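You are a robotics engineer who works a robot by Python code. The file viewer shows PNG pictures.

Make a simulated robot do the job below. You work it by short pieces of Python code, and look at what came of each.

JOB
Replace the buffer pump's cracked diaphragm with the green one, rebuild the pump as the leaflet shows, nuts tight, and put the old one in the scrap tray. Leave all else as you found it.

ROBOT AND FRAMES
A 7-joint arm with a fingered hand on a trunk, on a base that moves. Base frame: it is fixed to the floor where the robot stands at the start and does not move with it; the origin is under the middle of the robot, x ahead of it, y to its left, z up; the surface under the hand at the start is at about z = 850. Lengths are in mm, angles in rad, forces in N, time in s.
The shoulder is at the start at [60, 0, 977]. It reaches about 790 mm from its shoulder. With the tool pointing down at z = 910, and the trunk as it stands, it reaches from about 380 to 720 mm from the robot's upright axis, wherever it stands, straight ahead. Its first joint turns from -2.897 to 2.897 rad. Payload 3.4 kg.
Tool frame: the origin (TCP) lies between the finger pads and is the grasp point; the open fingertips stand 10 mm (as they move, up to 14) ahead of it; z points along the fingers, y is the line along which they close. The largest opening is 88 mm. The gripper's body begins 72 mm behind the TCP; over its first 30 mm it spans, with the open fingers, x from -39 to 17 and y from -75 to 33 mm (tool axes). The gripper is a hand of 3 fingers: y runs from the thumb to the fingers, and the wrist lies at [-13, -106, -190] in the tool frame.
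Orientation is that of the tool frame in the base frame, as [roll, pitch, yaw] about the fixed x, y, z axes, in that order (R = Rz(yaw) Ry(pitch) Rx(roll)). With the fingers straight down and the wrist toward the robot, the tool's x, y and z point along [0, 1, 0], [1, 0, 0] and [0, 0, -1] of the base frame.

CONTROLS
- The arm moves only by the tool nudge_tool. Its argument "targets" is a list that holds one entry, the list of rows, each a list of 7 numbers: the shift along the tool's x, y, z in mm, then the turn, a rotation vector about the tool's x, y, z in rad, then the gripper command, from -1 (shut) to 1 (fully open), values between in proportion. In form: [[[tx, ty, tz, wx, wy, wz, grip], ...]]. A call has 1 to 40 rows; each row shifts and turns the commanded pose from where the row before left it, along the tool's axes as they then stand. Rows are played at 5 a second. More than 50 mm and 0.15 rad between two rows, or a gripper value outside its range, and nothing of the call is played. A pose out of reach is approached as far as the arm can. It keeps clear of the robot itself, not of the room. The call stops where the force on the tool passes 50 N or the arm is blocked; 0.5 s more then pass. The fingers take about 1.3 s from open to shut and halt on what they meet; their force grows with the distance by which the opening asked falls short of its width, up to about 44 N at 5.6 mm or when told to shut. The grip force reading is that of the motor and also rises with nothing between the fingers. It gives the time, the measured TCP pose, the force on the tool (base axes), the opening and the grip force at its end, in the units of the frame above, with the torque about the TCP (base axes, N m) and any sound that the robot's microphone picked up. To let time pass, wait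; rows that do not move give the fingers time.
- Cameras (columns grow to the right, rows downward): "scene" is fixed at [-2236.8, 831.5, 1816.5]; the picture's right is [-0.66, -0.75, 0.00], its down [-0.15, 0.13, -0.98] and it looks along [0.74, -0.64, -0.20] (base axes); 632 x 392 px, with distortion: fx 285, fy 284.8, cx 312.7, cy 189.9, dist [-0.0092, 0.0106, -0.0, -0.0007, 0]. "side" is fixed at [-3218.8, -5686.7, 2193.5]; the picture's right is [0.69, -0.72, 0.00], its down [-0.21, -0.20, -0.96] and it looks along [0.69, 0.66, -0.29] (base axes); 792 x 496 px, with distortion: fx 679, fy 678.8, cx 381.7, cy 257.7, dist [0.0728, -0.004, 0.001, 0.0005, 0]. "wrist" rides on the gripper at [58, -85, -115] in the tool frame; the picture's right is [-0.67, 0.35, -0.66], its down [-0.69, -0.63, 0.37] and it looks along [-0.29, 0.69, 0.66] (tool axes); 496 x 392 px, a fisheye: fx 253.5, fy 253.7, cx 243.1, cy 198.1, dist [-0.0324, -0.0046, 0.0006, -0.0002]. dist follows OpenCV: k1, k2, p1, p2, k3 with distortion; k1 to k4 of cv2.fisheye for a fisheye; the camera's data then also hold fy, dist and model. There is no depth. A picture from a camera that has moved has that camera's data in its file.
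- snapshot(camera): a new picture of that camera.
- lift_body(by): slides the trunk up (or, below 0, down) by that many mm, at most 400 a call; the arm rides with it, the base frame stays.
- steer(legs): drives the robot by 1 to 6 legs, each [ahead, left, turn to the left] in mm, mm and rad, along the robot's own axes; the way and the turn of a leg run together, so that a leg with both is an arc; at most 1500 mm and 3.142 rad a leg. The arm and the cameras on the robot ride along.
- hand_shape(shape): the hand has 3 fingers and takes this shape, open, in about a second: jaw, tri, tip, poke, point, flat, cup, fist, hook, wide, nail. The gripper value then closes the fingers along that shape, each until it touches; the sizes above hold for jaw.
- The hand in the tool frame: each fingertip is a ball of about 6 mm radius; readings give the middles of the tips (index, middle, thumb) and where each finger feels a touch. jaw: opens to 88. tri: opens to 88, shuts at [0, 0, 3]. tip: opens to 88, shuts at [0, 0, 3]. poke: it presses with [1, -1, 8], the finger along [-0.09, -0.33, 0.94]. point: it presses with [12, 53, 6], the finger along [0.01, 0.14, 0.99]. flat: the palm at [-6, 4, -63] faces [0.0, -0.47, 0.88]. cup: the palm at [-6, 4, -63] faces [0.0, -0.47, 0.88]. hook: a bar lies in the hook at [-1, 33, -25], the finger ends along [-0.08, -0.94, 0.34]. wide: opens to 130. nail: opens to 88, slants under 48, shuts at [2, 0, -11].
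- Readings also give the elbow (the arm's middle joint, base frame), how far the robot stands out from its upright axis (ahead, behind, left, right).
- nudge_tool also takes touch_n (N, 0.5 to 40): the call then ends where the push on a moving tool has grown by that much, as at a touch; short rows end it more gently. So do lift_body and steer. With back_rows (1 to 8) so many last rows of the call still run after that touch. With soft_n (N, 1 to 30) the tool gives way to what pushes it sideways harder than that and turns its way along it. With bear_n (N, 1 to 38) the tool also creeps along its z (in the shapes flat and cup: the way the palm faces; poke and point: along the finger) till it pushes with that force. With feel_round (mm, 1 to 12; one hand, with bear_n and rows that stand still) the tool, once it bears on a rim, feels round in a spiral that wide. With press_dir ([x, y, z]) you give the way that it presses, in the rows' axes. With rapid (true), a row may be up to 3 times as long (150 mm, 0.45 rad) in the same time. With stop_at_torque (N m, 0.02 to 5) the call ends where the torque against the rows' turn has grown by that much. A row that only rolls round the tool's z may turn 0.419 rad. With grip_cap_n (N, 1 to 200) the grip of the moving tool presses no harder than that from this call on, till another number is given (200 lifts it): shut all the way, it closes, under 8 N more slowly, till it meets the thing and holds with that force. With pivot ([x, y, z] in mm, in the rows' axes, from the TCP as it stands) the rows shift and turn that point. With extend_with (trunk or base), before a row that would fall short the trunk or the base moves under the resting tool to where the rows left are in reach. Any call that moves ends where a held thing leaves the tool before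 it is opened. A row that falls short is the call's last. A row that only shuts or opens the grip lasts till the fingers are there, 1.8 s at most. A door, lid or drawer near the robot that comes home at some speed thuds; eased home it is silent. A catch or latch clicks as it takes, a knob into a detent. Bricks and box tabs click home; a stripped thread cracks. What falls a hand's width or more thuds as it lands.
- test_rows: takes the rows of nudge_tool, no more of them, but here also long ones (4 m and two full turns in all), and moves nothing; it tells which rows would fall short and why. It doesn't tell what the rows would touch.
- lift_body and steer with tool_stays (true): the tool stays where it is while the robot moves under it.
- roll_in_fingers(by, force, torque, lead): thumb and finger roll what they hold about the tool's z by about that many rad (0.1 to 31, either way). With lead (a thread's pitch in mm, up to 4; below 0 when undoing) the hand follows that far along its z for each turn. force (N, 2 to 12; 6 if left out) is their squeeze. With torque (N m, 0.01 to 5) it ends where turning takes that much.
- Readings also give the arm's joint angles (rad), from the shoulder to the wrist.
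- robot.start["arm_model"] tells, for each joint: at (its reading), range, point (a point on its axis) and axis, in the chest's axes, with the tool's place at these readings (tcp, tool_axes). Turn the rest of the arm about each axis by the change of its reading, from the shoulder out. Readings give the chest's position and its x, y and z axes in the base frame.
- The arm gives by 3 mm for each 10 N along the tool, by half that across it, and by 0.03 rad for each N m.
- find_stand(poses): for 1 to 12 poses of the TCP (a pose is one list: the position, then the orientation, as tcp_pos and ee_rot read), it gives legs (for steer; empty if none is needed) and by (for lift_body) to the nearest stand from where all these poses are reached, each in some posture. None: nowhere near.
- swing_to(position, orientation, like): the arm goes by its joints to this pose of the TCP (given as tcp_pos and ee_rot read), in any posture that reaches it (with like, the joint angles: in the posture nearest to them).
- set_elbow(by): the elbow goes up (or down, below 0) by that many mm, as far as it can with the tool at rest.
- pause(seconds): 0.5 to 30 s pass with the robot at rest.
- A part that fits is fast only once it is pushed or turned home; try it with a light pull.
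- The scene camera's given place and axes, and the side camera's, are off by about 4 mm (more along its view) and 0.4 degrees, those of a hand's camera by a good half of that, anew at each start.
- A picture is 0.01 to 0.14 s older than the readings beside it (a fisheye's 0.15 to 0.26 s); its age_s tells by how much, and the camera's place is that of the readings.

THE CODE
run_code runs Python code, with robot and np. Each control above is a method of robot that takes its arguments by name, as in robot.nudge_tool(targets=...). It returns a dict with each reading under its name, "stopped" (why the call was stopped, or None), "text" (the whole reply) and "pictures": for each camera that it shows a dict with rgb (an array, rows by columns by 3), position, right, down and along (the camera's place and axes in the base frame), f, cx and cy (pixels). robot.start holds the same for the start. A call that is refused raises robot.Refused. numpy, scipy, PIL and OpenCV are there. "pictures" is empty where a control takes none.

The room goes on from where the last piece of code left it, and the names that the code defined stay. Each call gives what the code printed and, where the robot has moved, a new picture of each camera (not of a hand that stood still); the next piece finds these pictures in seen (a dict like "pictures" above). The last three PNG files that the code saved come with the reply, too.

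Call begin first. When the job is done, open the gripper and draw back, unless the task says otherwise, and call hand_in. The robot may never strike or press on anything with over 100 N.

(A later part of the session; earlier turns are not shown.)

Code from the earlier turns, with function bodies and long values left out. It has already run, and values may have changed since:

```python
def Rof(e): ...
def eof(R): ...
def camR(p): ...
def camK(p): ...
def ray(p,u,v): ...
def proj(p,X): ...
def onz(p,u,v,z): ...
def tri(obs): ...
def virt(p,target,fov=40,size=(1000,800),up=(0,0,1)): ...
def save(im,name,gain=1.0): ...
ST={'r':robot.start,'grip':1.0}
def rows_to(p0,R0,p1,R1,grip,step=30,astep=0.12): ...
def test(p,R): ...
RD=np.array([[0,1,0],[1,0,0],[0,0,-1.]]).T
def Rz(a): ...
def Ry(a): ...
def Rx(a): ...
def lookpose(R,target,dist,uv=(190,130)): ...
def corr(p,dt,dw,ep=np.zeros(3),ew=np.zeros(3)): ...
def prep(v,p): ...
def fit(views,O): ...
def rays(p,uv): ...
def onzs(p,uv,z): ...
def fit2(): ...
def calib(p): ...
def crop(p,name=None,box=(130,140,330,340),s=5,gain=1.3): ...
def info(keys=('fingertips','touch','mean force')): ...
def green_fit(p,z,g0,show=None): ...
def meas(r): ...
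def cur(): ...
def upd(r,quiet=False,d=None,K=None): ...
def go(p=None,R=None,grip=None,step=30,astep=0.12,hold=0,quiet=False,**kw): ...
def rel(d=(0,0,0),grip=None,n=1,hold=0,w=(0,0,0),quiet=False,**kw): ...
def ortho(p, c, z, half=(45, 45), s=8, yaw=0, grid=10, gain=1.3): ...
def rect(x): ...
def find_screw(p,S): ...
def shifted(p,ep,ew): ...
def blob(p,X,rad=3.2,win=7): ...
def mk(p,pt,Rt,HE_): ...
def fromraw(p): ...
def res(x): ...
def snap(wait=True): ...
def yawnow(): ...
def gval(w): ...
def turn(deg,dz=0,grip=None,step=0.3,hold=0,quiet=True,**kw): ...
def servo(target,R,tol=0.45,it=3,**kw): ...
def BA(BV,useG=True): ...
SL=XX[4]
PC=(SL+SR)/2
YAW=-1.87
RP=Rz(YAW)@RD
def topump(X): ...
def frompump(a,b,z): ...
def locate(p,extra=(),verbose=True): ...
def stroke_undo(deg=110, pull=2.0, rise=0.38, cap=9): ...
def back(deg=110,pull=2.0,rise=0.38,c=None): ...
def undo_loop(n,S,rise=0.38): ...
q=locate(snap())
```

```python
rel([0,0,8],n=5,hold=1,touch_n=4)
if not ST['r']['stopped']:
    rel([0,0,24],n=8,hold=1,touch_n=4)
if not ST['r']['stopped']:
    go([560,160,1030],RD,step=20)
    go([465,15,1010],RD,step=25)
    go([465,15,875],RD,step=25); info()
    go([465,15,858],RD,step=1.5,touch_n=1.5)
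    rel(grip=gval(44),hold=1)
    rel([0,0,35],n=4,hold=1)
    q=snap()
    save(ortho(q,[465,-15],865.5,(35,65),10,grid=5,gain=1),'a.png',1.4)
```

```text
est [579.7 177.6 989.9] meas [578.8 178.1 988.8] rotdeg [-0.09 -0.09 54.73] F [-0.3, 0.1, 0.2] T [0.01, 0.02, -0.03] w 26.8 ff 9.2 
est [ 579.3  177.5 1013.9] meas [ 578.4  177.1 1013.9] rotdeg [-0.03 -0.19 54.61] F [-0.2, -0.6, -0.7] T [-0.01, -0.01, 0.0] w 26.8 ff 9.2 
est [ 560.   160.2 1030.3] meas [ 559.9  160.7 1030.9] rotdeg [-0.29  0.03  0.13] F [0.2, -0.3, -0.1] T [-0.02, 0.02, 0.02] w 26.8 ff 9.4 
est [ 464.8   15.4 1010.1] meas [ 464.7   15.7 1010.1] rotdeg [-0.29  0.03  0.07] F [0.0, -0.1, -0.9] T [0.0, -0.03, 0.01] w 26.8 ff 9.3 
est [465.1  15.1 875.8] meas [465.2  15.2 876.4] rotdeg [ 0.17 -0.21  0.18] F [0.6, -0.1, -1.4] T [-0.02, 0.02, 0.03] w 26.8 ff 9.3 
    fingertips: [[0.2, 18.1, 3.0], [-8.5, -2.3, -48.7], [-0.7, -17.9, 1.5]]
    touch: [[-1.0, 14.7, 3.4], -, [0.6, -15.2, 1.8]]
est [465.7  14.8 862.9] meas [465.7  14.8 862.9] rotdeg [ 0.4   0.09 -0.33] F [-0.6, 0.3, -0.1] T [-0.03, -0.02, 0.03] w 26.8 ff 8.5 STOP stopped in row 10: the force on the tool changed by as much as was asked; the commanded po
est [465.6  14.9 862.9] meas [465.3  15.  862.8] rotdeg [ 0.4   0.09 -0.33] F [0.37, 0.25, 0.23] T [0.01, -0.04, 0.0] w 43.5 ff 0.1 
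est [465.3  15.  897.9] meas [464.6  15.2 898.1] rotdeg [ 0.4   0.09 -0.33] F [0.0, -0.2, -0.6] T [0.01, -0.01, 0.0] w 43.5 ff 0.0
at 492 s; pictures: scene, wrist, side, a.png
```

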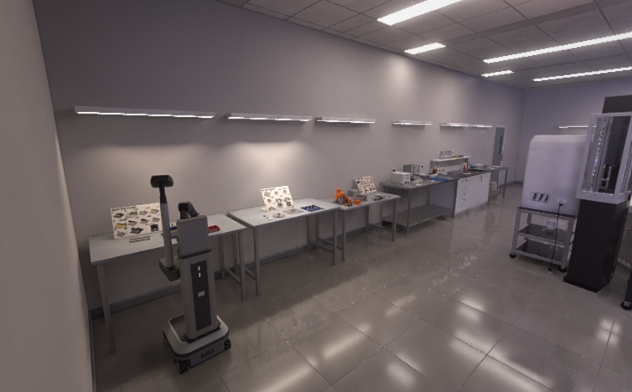

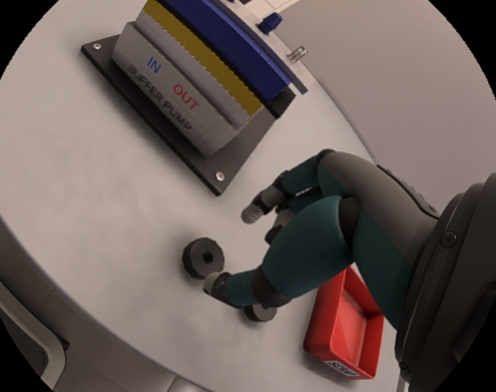

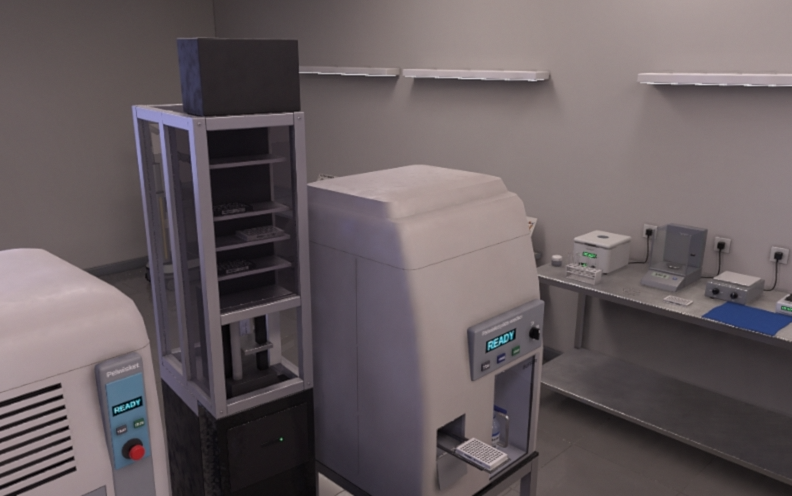

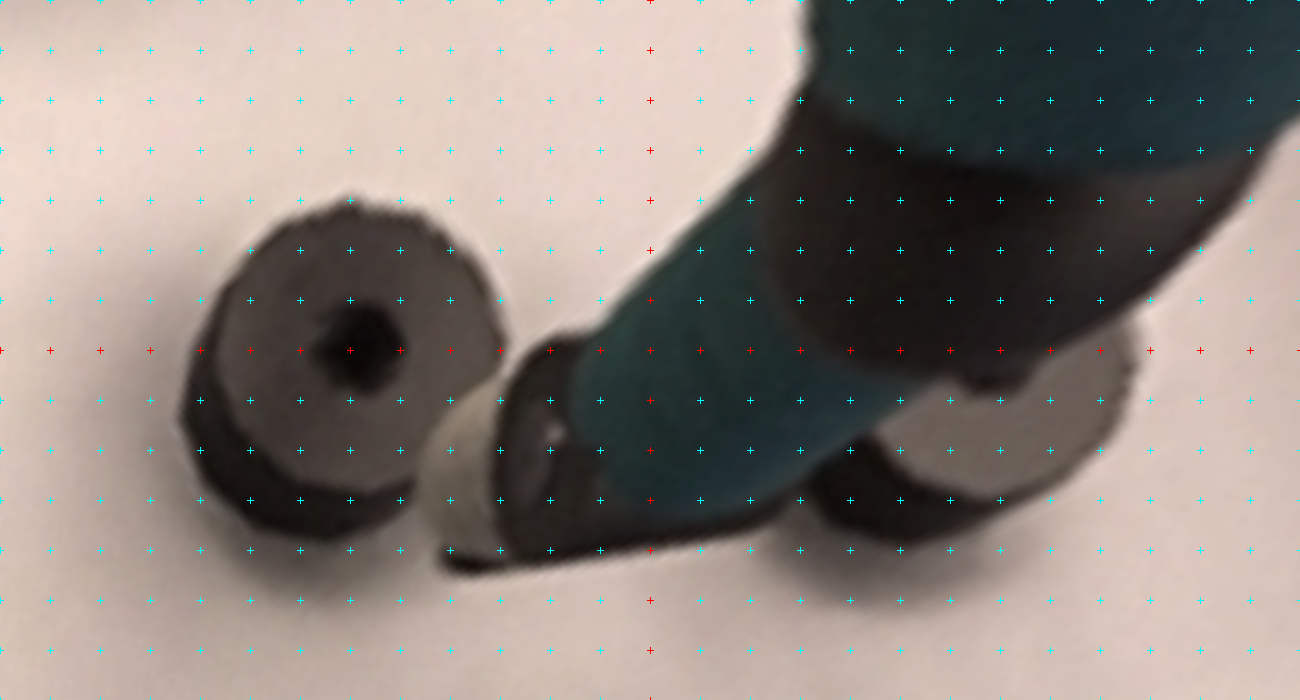

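```python
go([465,15,1020],RD)
upd(robot.hand_shape(shape='tri'),True); ST['grip']=1
go([640,40,1010],RD,hold=1); q=locate(snap()); C0=q
go([PC[0],PC[1],1000],RP,hold=1); q2=locate(snap()); info()
save(np.vstack([ortho(q,PC,961.5,(35,90),8,yaw=YAW,gain=1.0),ortho(q2,PC,961.5,(35,90),8,yaw=YAW,gain=1.0)]),'a.png')
```

```text
est [ 464.9   15.2 1019.6] meas [ 464.9   15.3 1019.3] rotdeg [0.06 0.03 0.24] F [-0.2, 0.2, -0.1] T [0.0, -0.01, -0.02] w 43.5 ff 0.1 
est [ 641.9   39.5 1013. ] meas [ 641.9   39.5 1013. ] rotdeg [-0.23  0.15 -0.16] F [-0.7, -0.4, -0.3] T [0.01, 0.01, 0.01] w 86.7 ff 0.1 
locate n 2 tool [ 641.4    40.06 1012.9 ] shift [-0.5   0.56 -0.1 ] rot mrad [ 0.6  0.2 -0.4] res 0.4
est [575.4 124.4 997.2] meas [575.4 124.4 997.2] rotdeg [-0.06 -0.2  -1.71] F [0.8, -0.1, -0.1] T [0.0, 0.02, 0.01] w 86.7 ff 0.1 
locate n 4 tool [576.06 124.68 997.5 ] shift [0.66 0.28 0.3 ] rot mrad [ 0.3 -1.1 -0.4] res 0.5
    fingertips: [[6.6, 49.4, 1.8], [-7.8, 50.3, 2.9], [-0.4, -50.6, 1.2]]
at 498 s; pictures: scene, wrist, side, a.png
```

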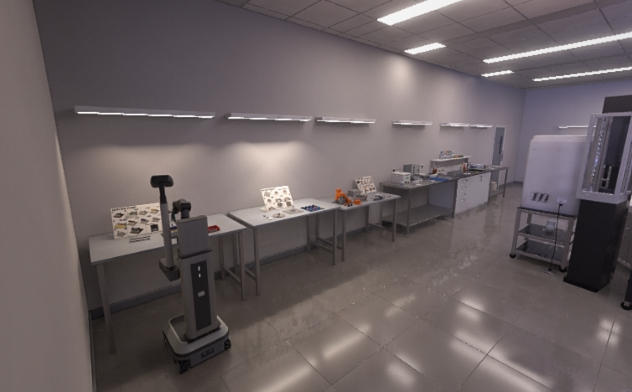

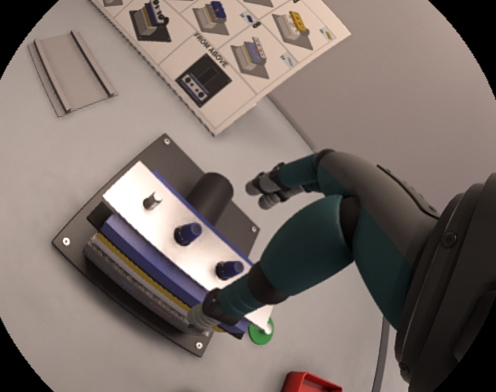

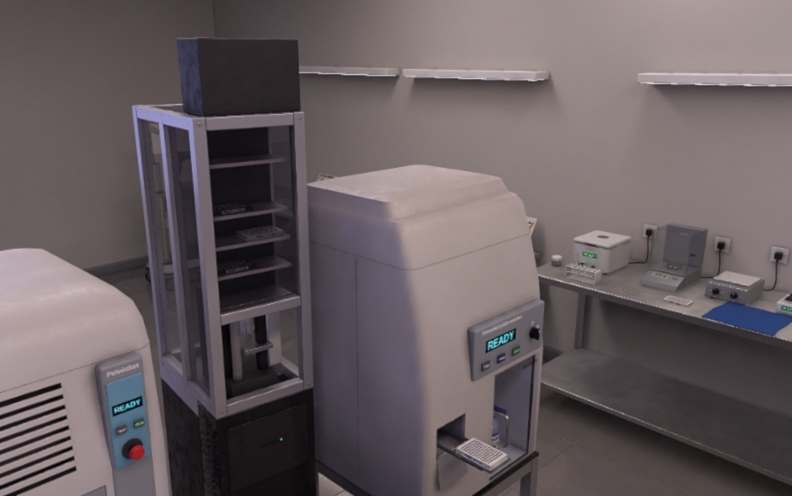

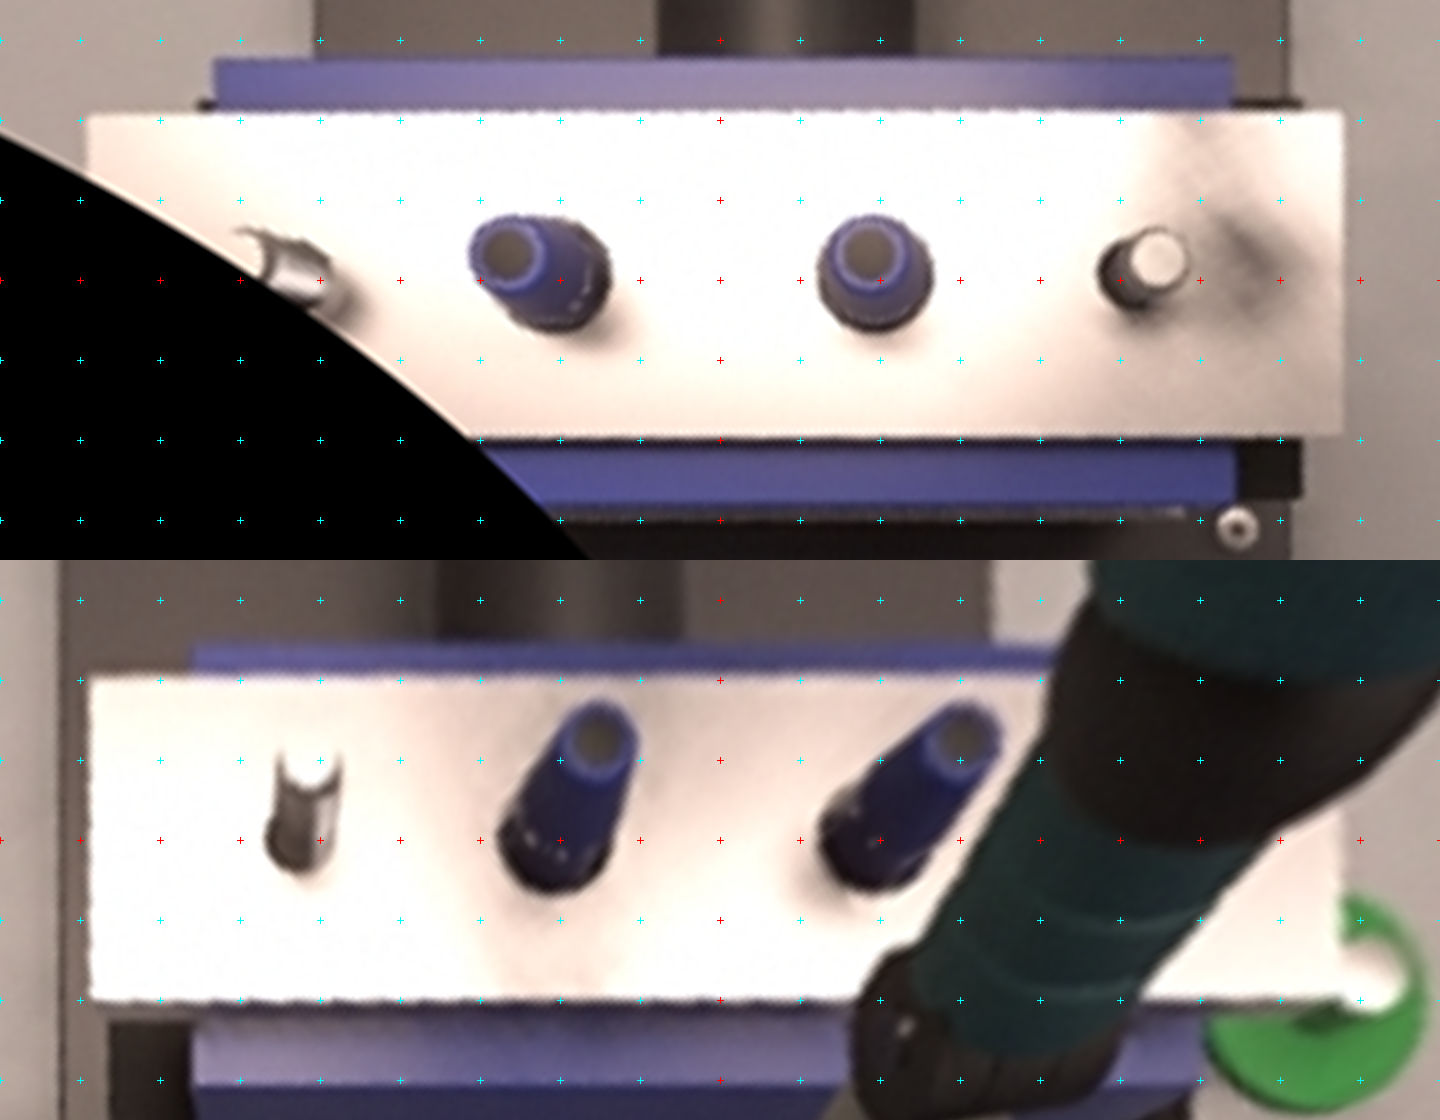

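```python
go([PC[0],PC[1],975],RP,grip=gval(76),step=8)
go([PC[0],PC[1],949],RP,step=6,hold=1,touch_n=3); info()
q=servo([PC[0],PC[1],949],RP,tol=0.5); HA0=q
rel(grip=-1,hold=3,grip_cap_n=22); info()
HA1=locate(snap())
save(virt(HA1,[PC[0],PC[1]+10,950],75,(1300,1000)),'a.png',1.3)
```

```text
est [578.  125.7 975.2] meas [578.5 126.4 975.6] rotdeg [ 0.06 -0.09 -1.82] F [0.4, -0.1, 0.7] T [0.0, 0.01, 0.0] w 75.9 ff 0.2 
est [578.  125.5 949. ] meas [578.2 125.8 948.9] rotdeg [ 0.23  0.03 -2.22] F [0.3, 0.1, 0.2] T [0.01, 0.01, 0.01] w 75.9 ff 0.1 
    fingertips: [[7.1, 43.3, 2.6], [-8.6, 44.7, 2.5], [-0.3, -45.7, 1.4]]
locate n 4 tool [579.45 125.66 948.7 ] shift [ 1.49  0.15 -0.27] rot mrad [ 0.3 -0.2 -0.5] res 0.6
locate n 4 tool [577.81 125.82 948.49] shift [ 1.17  0.26 -0.89] rot mrad [ 0.6 -0.5 -1.6] res 0.8
locate n 4 tool [578.34 125.58 949.33] shift [ 1.26  0.31 -0.71] rot mrad [ 0.6 -0.2 -1.2] res 0.3
est [577.4 125.4 950.1] meas [578.  125.7 950.3] rotdeg [ 0.23  0.14 -2.11] F [-0.01, 0.04, -0.13] T [-0.01, 0.07, -0.01] w 50.4 ff 22.2 
    mean force: [-0.01, 0.04, -0.13]
    fingertips: [[7.5, 32.2, 3.0], [-8.4, 32.1, 3.5], [0.1, -33.0, 2.9]]
    touch: [[6.5, 28.8, 3.2], [-8.0, 28.2, 3.1], [0.3, -29.4, 2.3]]
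locate n 4 tool [578.39 125.71 949.31] shift [ 1.04  0.32 -0.81] rot mrad [ 0.2 -0.7 -0.7] res 0.6
at 506 s; pictures: scene, wrist, side, a.png
```

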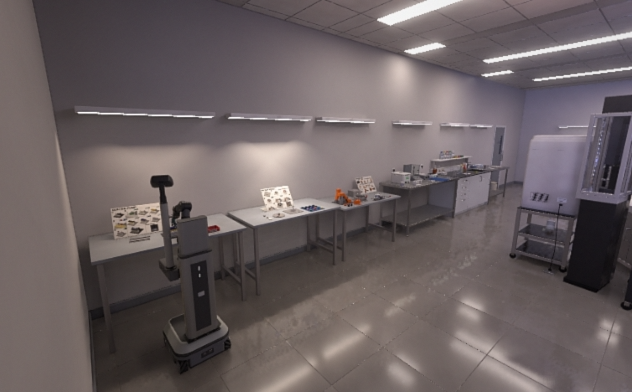

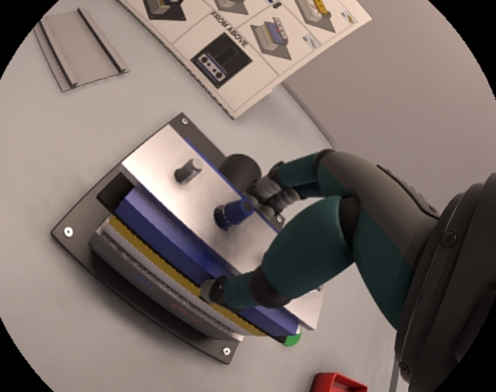

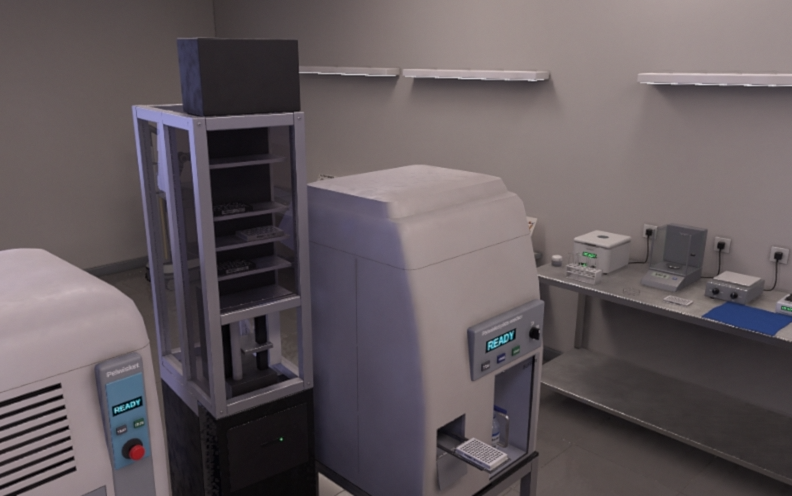

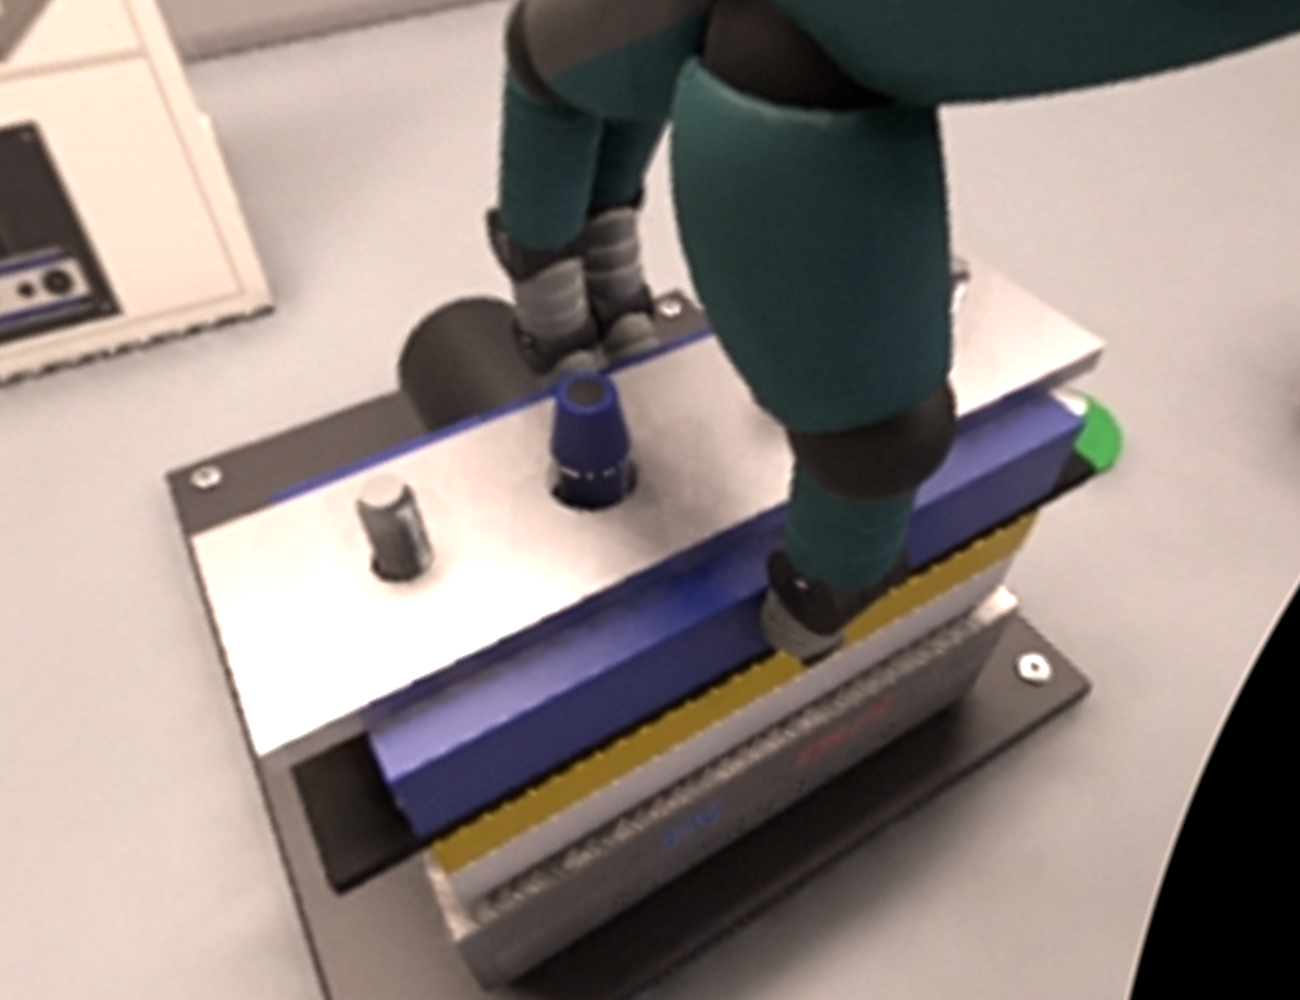

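```python
HA=[]
for i in range(3):
    r=rel([0,0,5],n=3,hold=2,touch_n=10); info(('xx',))
    if r['stopped']: break
q=locate(snap()); HA.append(q); info()
save(virt(q,q['ptool']+[0,10,0],75,(1300,1000)),'a.png',1.3)
```

```text
est [577.8 125.6 954.6] meas [578.7 126.2 953.3] rotdeg [ 0.23  0.03 -2.22] F [-0.05, -0.02, -2.98] T [-0.01, 0.0, -0.01] w 41.5 ff 22.0 
est [577.8 125.3 959.7] meas [577.8 124.5 959.9] rotdeg [ 0.23  0.03 -2.11] F [-0.27, 0.13, -3.19] T [-0.03, 0.03, -0.01] w 41.1 ff 22.7 
est [577.5 125.6 964.5] meas [576.9 126.2 964. ] rotdeg [ 0.23  0.03 -2.22] F [0.06, 0.16, -2.64] T [-0.01, 0.0, 0.01] w 40.7 ff 22.5 
locate n 4 tool [577.75 126.21 963.79] shift [ 0.24  0.64 -0.68] rot mrad [-0.1 -0.4 -0.4] res 0.9
    mean force: [0.06, 0.16, -2.64]
    fingertips: [[7.5, 28.9, 2.6], [-6.4, 30.8, 2.6], [-0.4, -29.3, 3.2]]
    touch: [[8.4, 28.4, 2.8], [-7.5, 29.3, 6.6], [-0.1, -28.4, 2.8]]
at 510 s; pictures: scene, wrist, side, a.png
```

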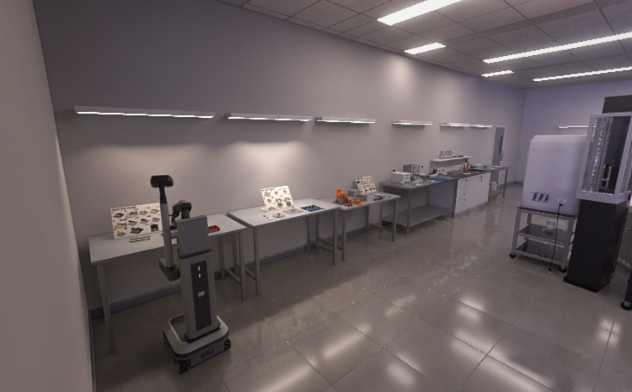

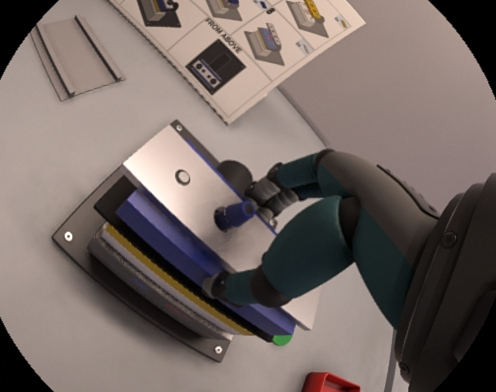

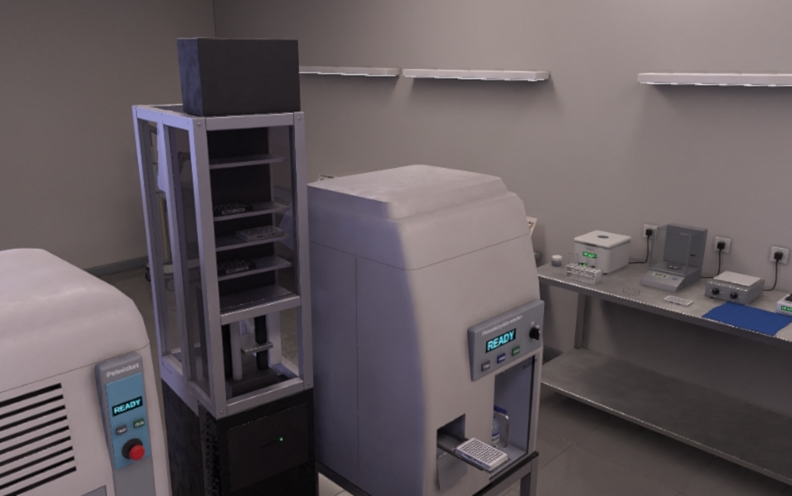

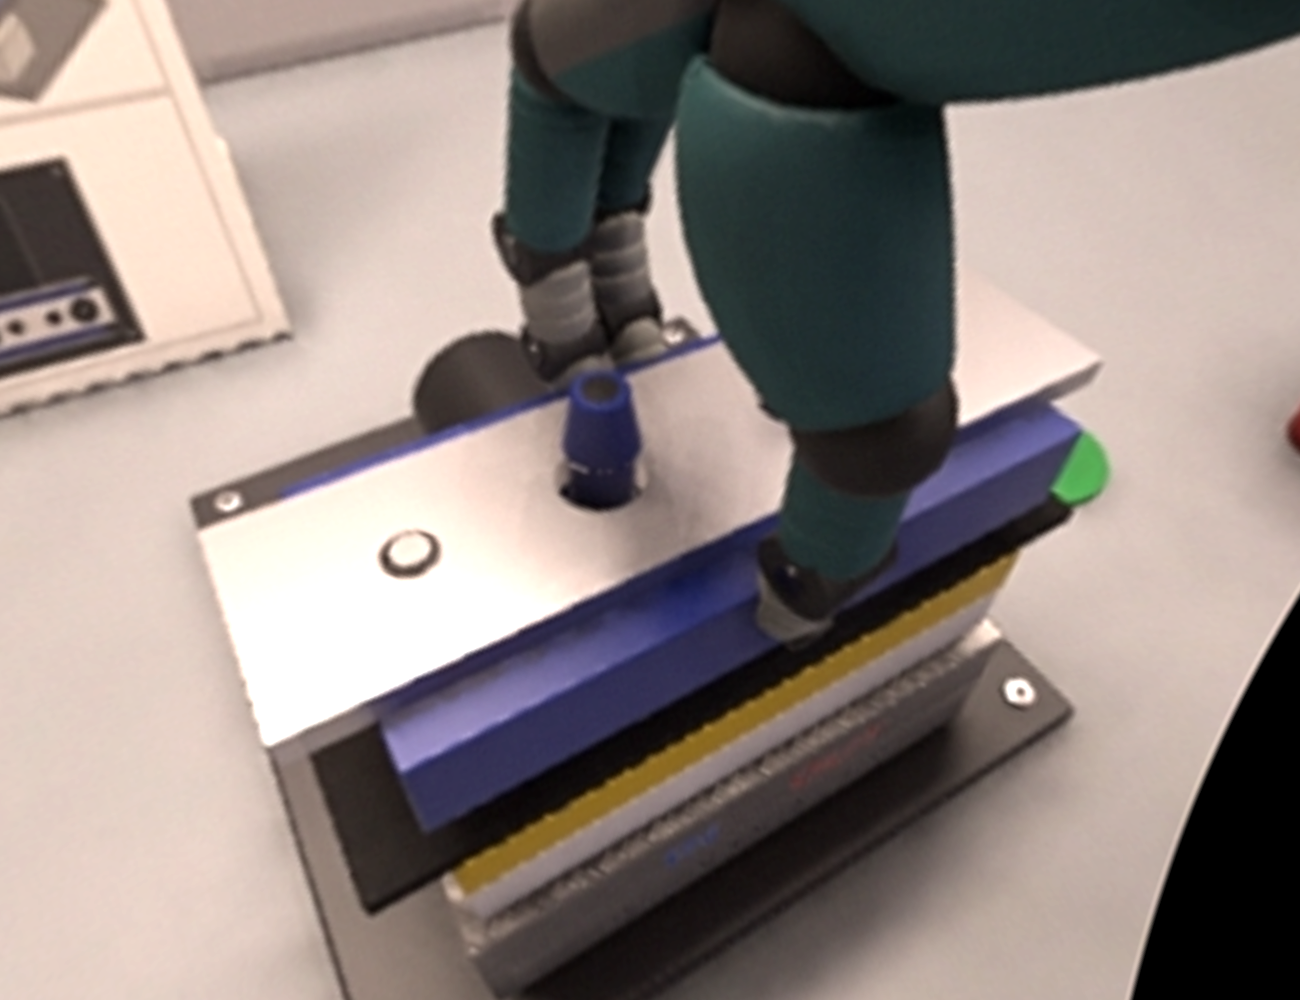

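```python
rel(grip=-1,hold=4,grip_cap_n=14); info()
for dz in (12,12,8):
    r=rel([0,0,dz],n=4,hold=2,touch_n=8); q=locate(snap()); HA.append(q)
    if r['stopped']: break
r=rel([0,0,25],n=5,hold=2,touch_n=8); q=locate(snap()); HA.append(q); info()
save(virt(q,q['ptool']+[0,10,-30],75,(1300,1000)),'a.png',1.3)
```

```text
est [577.4 125.8 964.3] meas [577.1 126.2 963.9] rotdeg [ 0.23  0.03 -2.22] F [0.03, 0.27, -2.46] T [0.0, -0.01, 0.02] w 42.0 ff 14.3 
    mean force: [0.03, 0.27, -2.46]
    fingertips: [[7.6, 28.1, 3.4], [-7.6, 29.3, 2.8], [1.4, -30.1, 3.3]]
    touch: [[8.4, 28.5, 1.4], [-7.8, 29.5, 6.0], [0.3, -28.9, 2.8]]
est [577.5 126.  976.7] meas [577.9 126.4 977.8] rotdeg [ 0.23  0.14 -2.22] F [0.37, 0.26, -2.76] T [0.0, 0.01, 0.0] w 42.2 ff 14.0 
locate n 2 tool [578.74 125.74 976.22] shift [ 1.2  -0.21 -0.53] rot mrad [-0.  -0.4  0.4] res 0.4
est [577.6 125.9 989.4] meas [577.6 125.8 990.9] rotdeg [ 0.23  0.03 -2.11] F [0.09, -0.03, -2.84] T [-0.01, 0.02, -0.03] w 42.2 ff 14.0 
locate n 2 tool [578.48 125.55 989.39] shift [ 0.92 -0.35 -0.01] rot mrad [ 0.1 -0.3 -0.8] res 0.5
est [577.8 126.1 997.5] meas [578.3 126.7 997.7] rotdeg [ 0.23  0.03 -2.22] F [0.06, 0.25, -2.94] T [0.01, 0.0, 0.0] w 42.7 ff 13.7 
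locate n 2 tool [577.8  126.   997.51] shift [ 0.02 -0.14  0.02] rot mrad [-0.1 -0.   0.2] res 0.1
est [ 577.8  126.3 1022.6] meas [ 578.   126.8 1022.9] rotdeg [ 0.23  0.03 -2.11] F [-0.05, 0.03, -2.37] T [-0.02, 0.02, 0.03] w 42.6 ff 14.1 
locate n 2 tool [ 577.02  126.47 1021.93] shift [-0.83  0.13 -0.68] rot mrad [ 0.2  0.2 -0.4] res 0.4
    mean force: [-0.05, 0.03, -2.37]
    fingertips: [[6.6, 27.4, 2.6], [-6.8, 29.0, 3.6], [0.6, -30.4, 2.5]]
    touch: [[7.9, 27.0, 3.3], [-6.9, 28.5, 6.6], [1.0, -29.8, 3.6]]
at 520 s; pictures: scene, wrist, side, a.png
```

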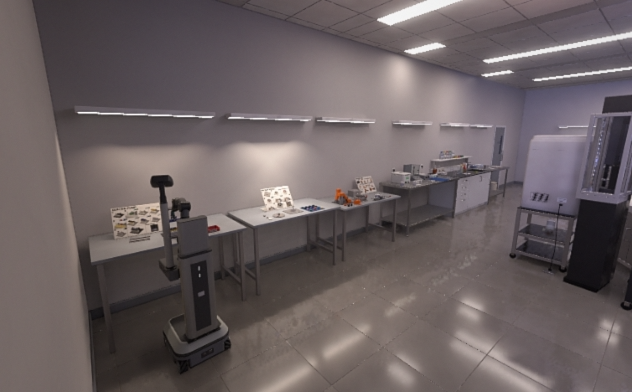

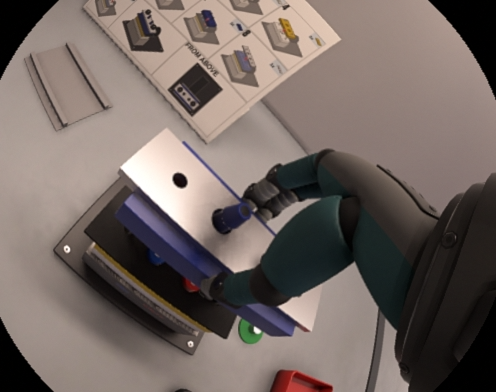

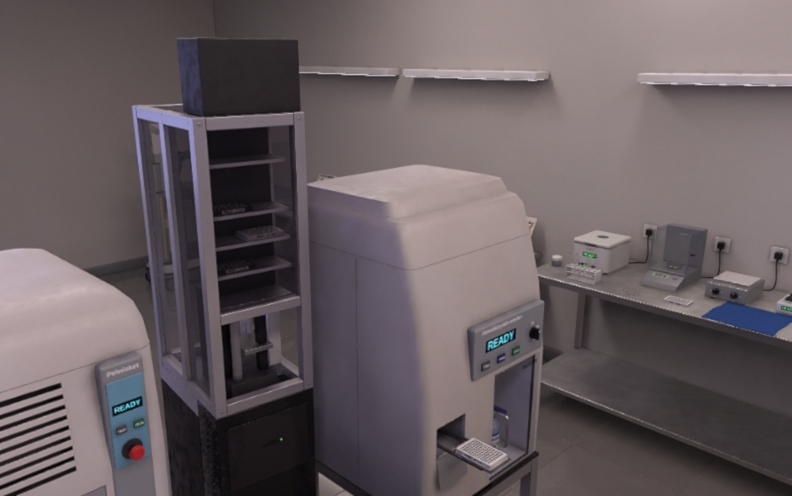

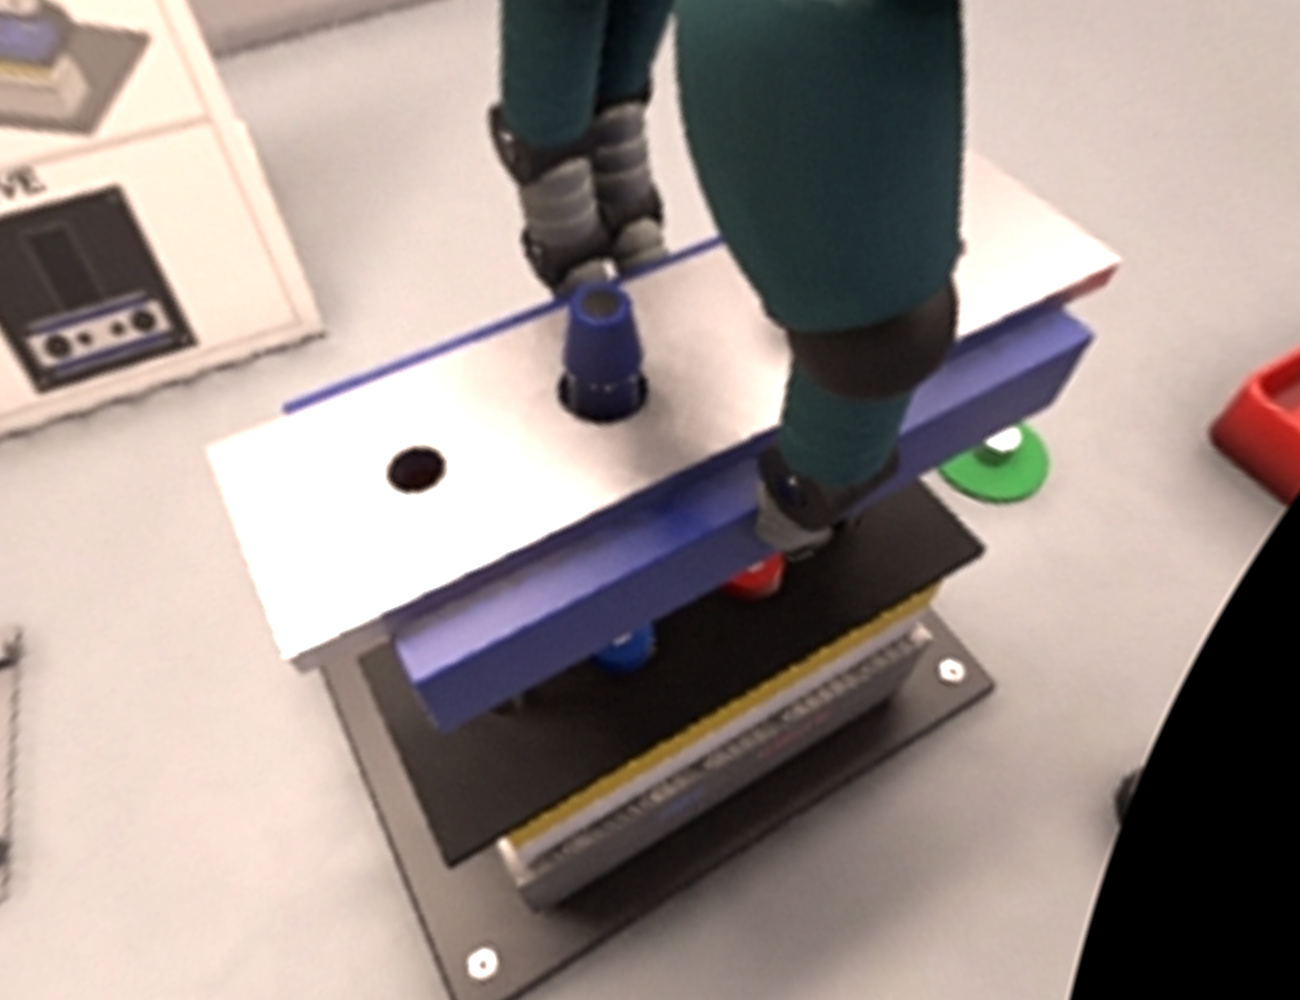

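```python
go([560,300,1030],RP,step=15)
go([470,450,1000],RP,step=15)
go([470,450,876],RP,step=12,hold=2); info()
r=go([470,450,858],RP,step=1.2,touch_n=4); info()
r=rel(hold=3); A_put=snap()
rel(grip=gval(76),hold=1); info()
A_rel=snap()
rel([0,0,50],n=5,hold=1)
q=snap(); save(np.vstack([ortho(q_,[470,450],876,(45,95),7,yaw=YAW,gain=1.0) for q_ in (A_put,q)]),'a.png')
```

```text
est [ 560.   299.7 1030.3] meas [ 560.   299.4 1030.5] rotdeg [ 0.    0.15 -1.76] F [-0.8, 0.7, -3.4] T [0.02, 0.0, 0.03] w 42.6 ff 14.1 
est [ 469.4  450.2 1000. ] meas [ 469.   450.4 1000. ] rotdeg [-0.11  0.15 -1.76] F [0.5, 0.0, -2.8] T [0.0, 0.0, 0.0] w 42.8 ff 13.9 
est [471.5 448.2 873.1] meas [471.5 448.2 873.1] rotdeg [-0.11  0.15 -1.76] F [-0.36, 0.26, -2.48] T [0.03, 0.02, -0.01] w 42.8 ff 14.2 
    mean force: [-0.36, 0.26, -2.48]
    fingertips: [[6.6, 27.4, 2.6], [-6.8, 29.0, 3.6], [0.6, -30.4, 2.5]]
    touch: [[8.1, 28.7, 3.4], [-7.8, 28.0, 6.1], [1.7, -30.0, 2.9]]
est [470.1 449.8 867.1] meas [470.1 449.8 867.1] rotdeg [-0.11  0.15 -1.76] F [0.6, 0.1, -0.7] T [0.05, -0.02, 0.01] w 42.6 ff 13.8 STOP stopped in row 10: the force on the tool changed by as much as was asked; the commanded po
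    fingertips: [[6.6, 27.4, 2.6], [-6.8, 29.0, 3.6], [0.6, -30.4, 2.5]]
    touch: [[8.3, 28.9, 3.9], [-8.3, 29.3, 6.4], [1.5, -28.8, 3.7]]
    stopped in row 10: the force on the tool changed by as much as was asked; the commanded pose now lies on the row's line, as far along as the tool got
est [470.1 449.7 867.1] meas [470.  449.6 867.2] rotdeg [-0.11  0.15 -1.76] F [0.14, 0.45, -1.61] T [0.0, -0.04, -0.01] w 42.6 ff 13.7 
est [470.3 449.6 867. ] meas [470.9 449.4 866.8] rotdeg [-0.11  0.15 -1.76] F [-0.01, 0.19, -0.04] T [0.0, 0.02, 0.02] w 76.0 ff 0.2 
    mean force: [-0.01, 0.19, -0.04]
    fingertips: [[8.5, 44.4, 3.5], [-7.2, 43.9, 2.6], [-0.3, -45.4, 1.5]]
est [470.3 449.8 916.3] meas [470.3 449.9 915.7] rotdeg [-0.11  0.15 -1.76] F [-0.6, -0.5, -0.7] T [-0.01, -0.01, 0.02] w 76.4 ff 0.1
at 536 s; pictures: scene, wrist, side, a.png
```

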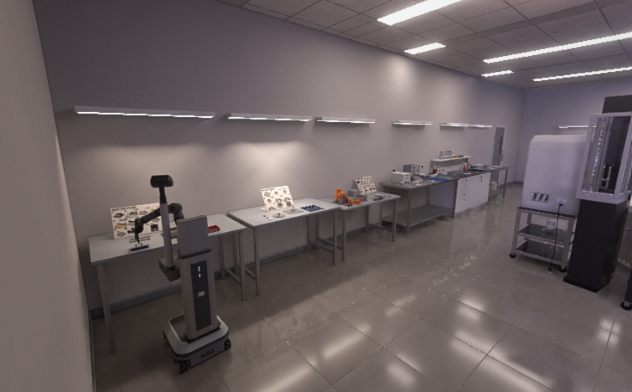

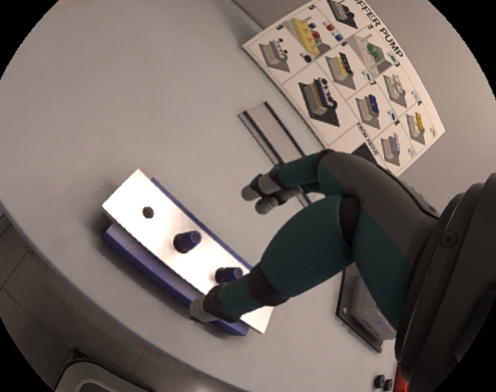

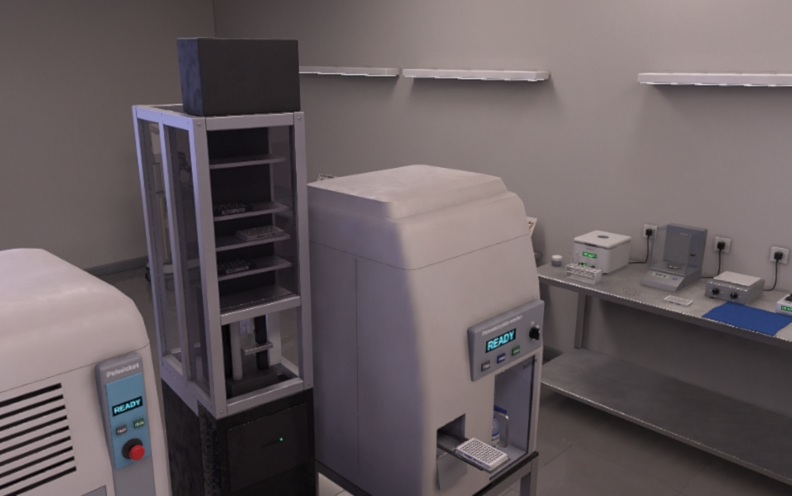

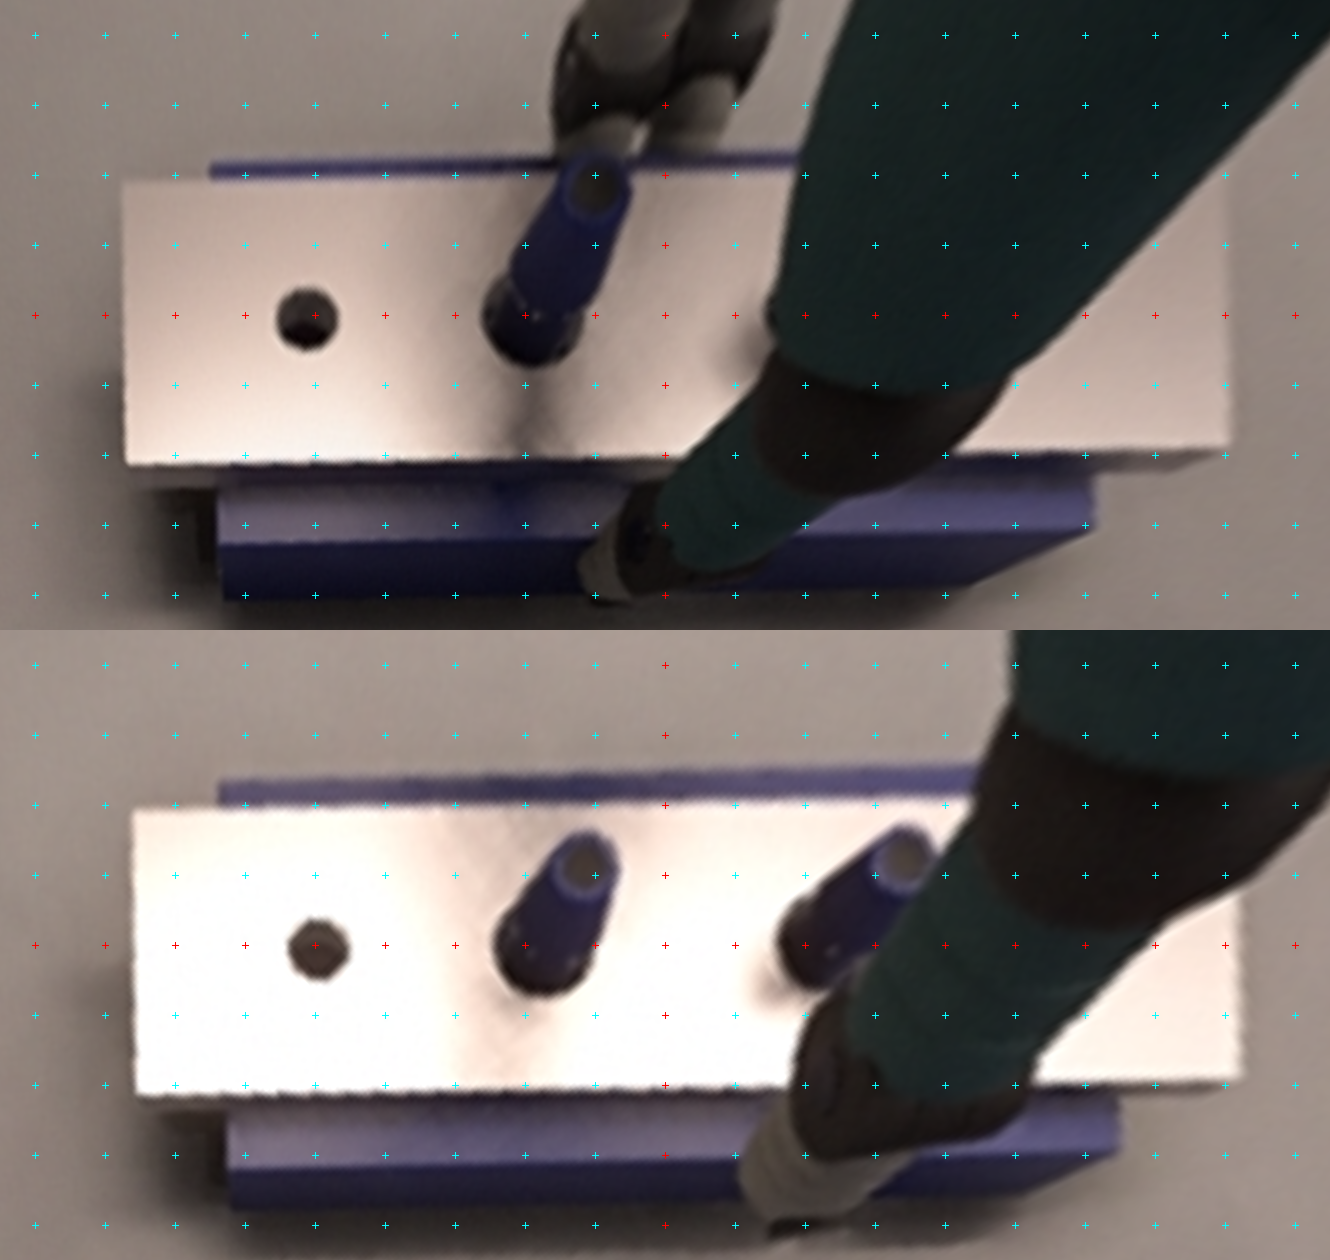

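```python
go([470,450,1010],RP)
go([610,70,1010],RP,hold=1); q=locate(snap()); C1=q
go([PC[0],PC[1],1000],RP,hold=1); q2=locate(snap())
save(np.vstack([ortho(q,PC,935.5,(40,95),7,yaw=YAW,gain=1.8),ortho(q2,PC,935.5,(40,95),7,yaw=YAW,gain=1.8)]),'a.png')
go([520,80,1000],RP,hold=1); q3=locate(snap())
save(virt(q3,[PC[0],PC[1],940],60,(1300,900)),'b.png',1.5)
```

```text
est [ 470.4  449.7 1009.6] meas [ 470.8  449.5 1009.3] rotdeg [ 0.34 -0.33 -2.4 ] F [-0.3, -0.4, 0.1] T [0.0, -0.01, 0.02] w 76.4 ff 0.1 
est [ 610.5   71.  1009.8] meas [ 610.9   71.9 1009.6] rotdeg [-0.23 -0.03 -1.82] F [-0.4, 0.0, 0.7] T [0.01, -0.01, -0.01] w 76.4 ff 0.0 
locate n 4 tool [ 611.26   71.8  1010.15] shift [0.76 0.75 0.37] rot mrad [ 0.3 -0.3  0.8] res 0.4
est [ 577.5  125.5 1001.1] meas [ 577.3  125.6 1002. ] rotdeg [-0.35 -0.14 -1.82] F [-0.1, 0.0, 0.2] T [0.02, 0.01, 0.04] w 76.4 ff 0.2 
locate n 4 tool [ 577.31  125.61 1001.32] shift [-0.24  0.11  0.22] rot mrad [ 0.2 -0.1  0.6] res 0.4
est [ 519.3   80.3 1001. ] meas [ 518.8   80.5 1001.9] rotdeg [ 0.45 -0.33 -1.82] F [0.4, 0.5, -0.3] T [0.0, -0.03, 0.04] w 76.4 ff 0.1 
locate n 4 tool [ 519.17   79.72 1000.83] shift [-0.17 -0.55 -0.21] rot mrad [-0.4  1.6 -1. ] res 3.3
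at 545 s; pictures: scene, wrist, side, a.png, b.png
```

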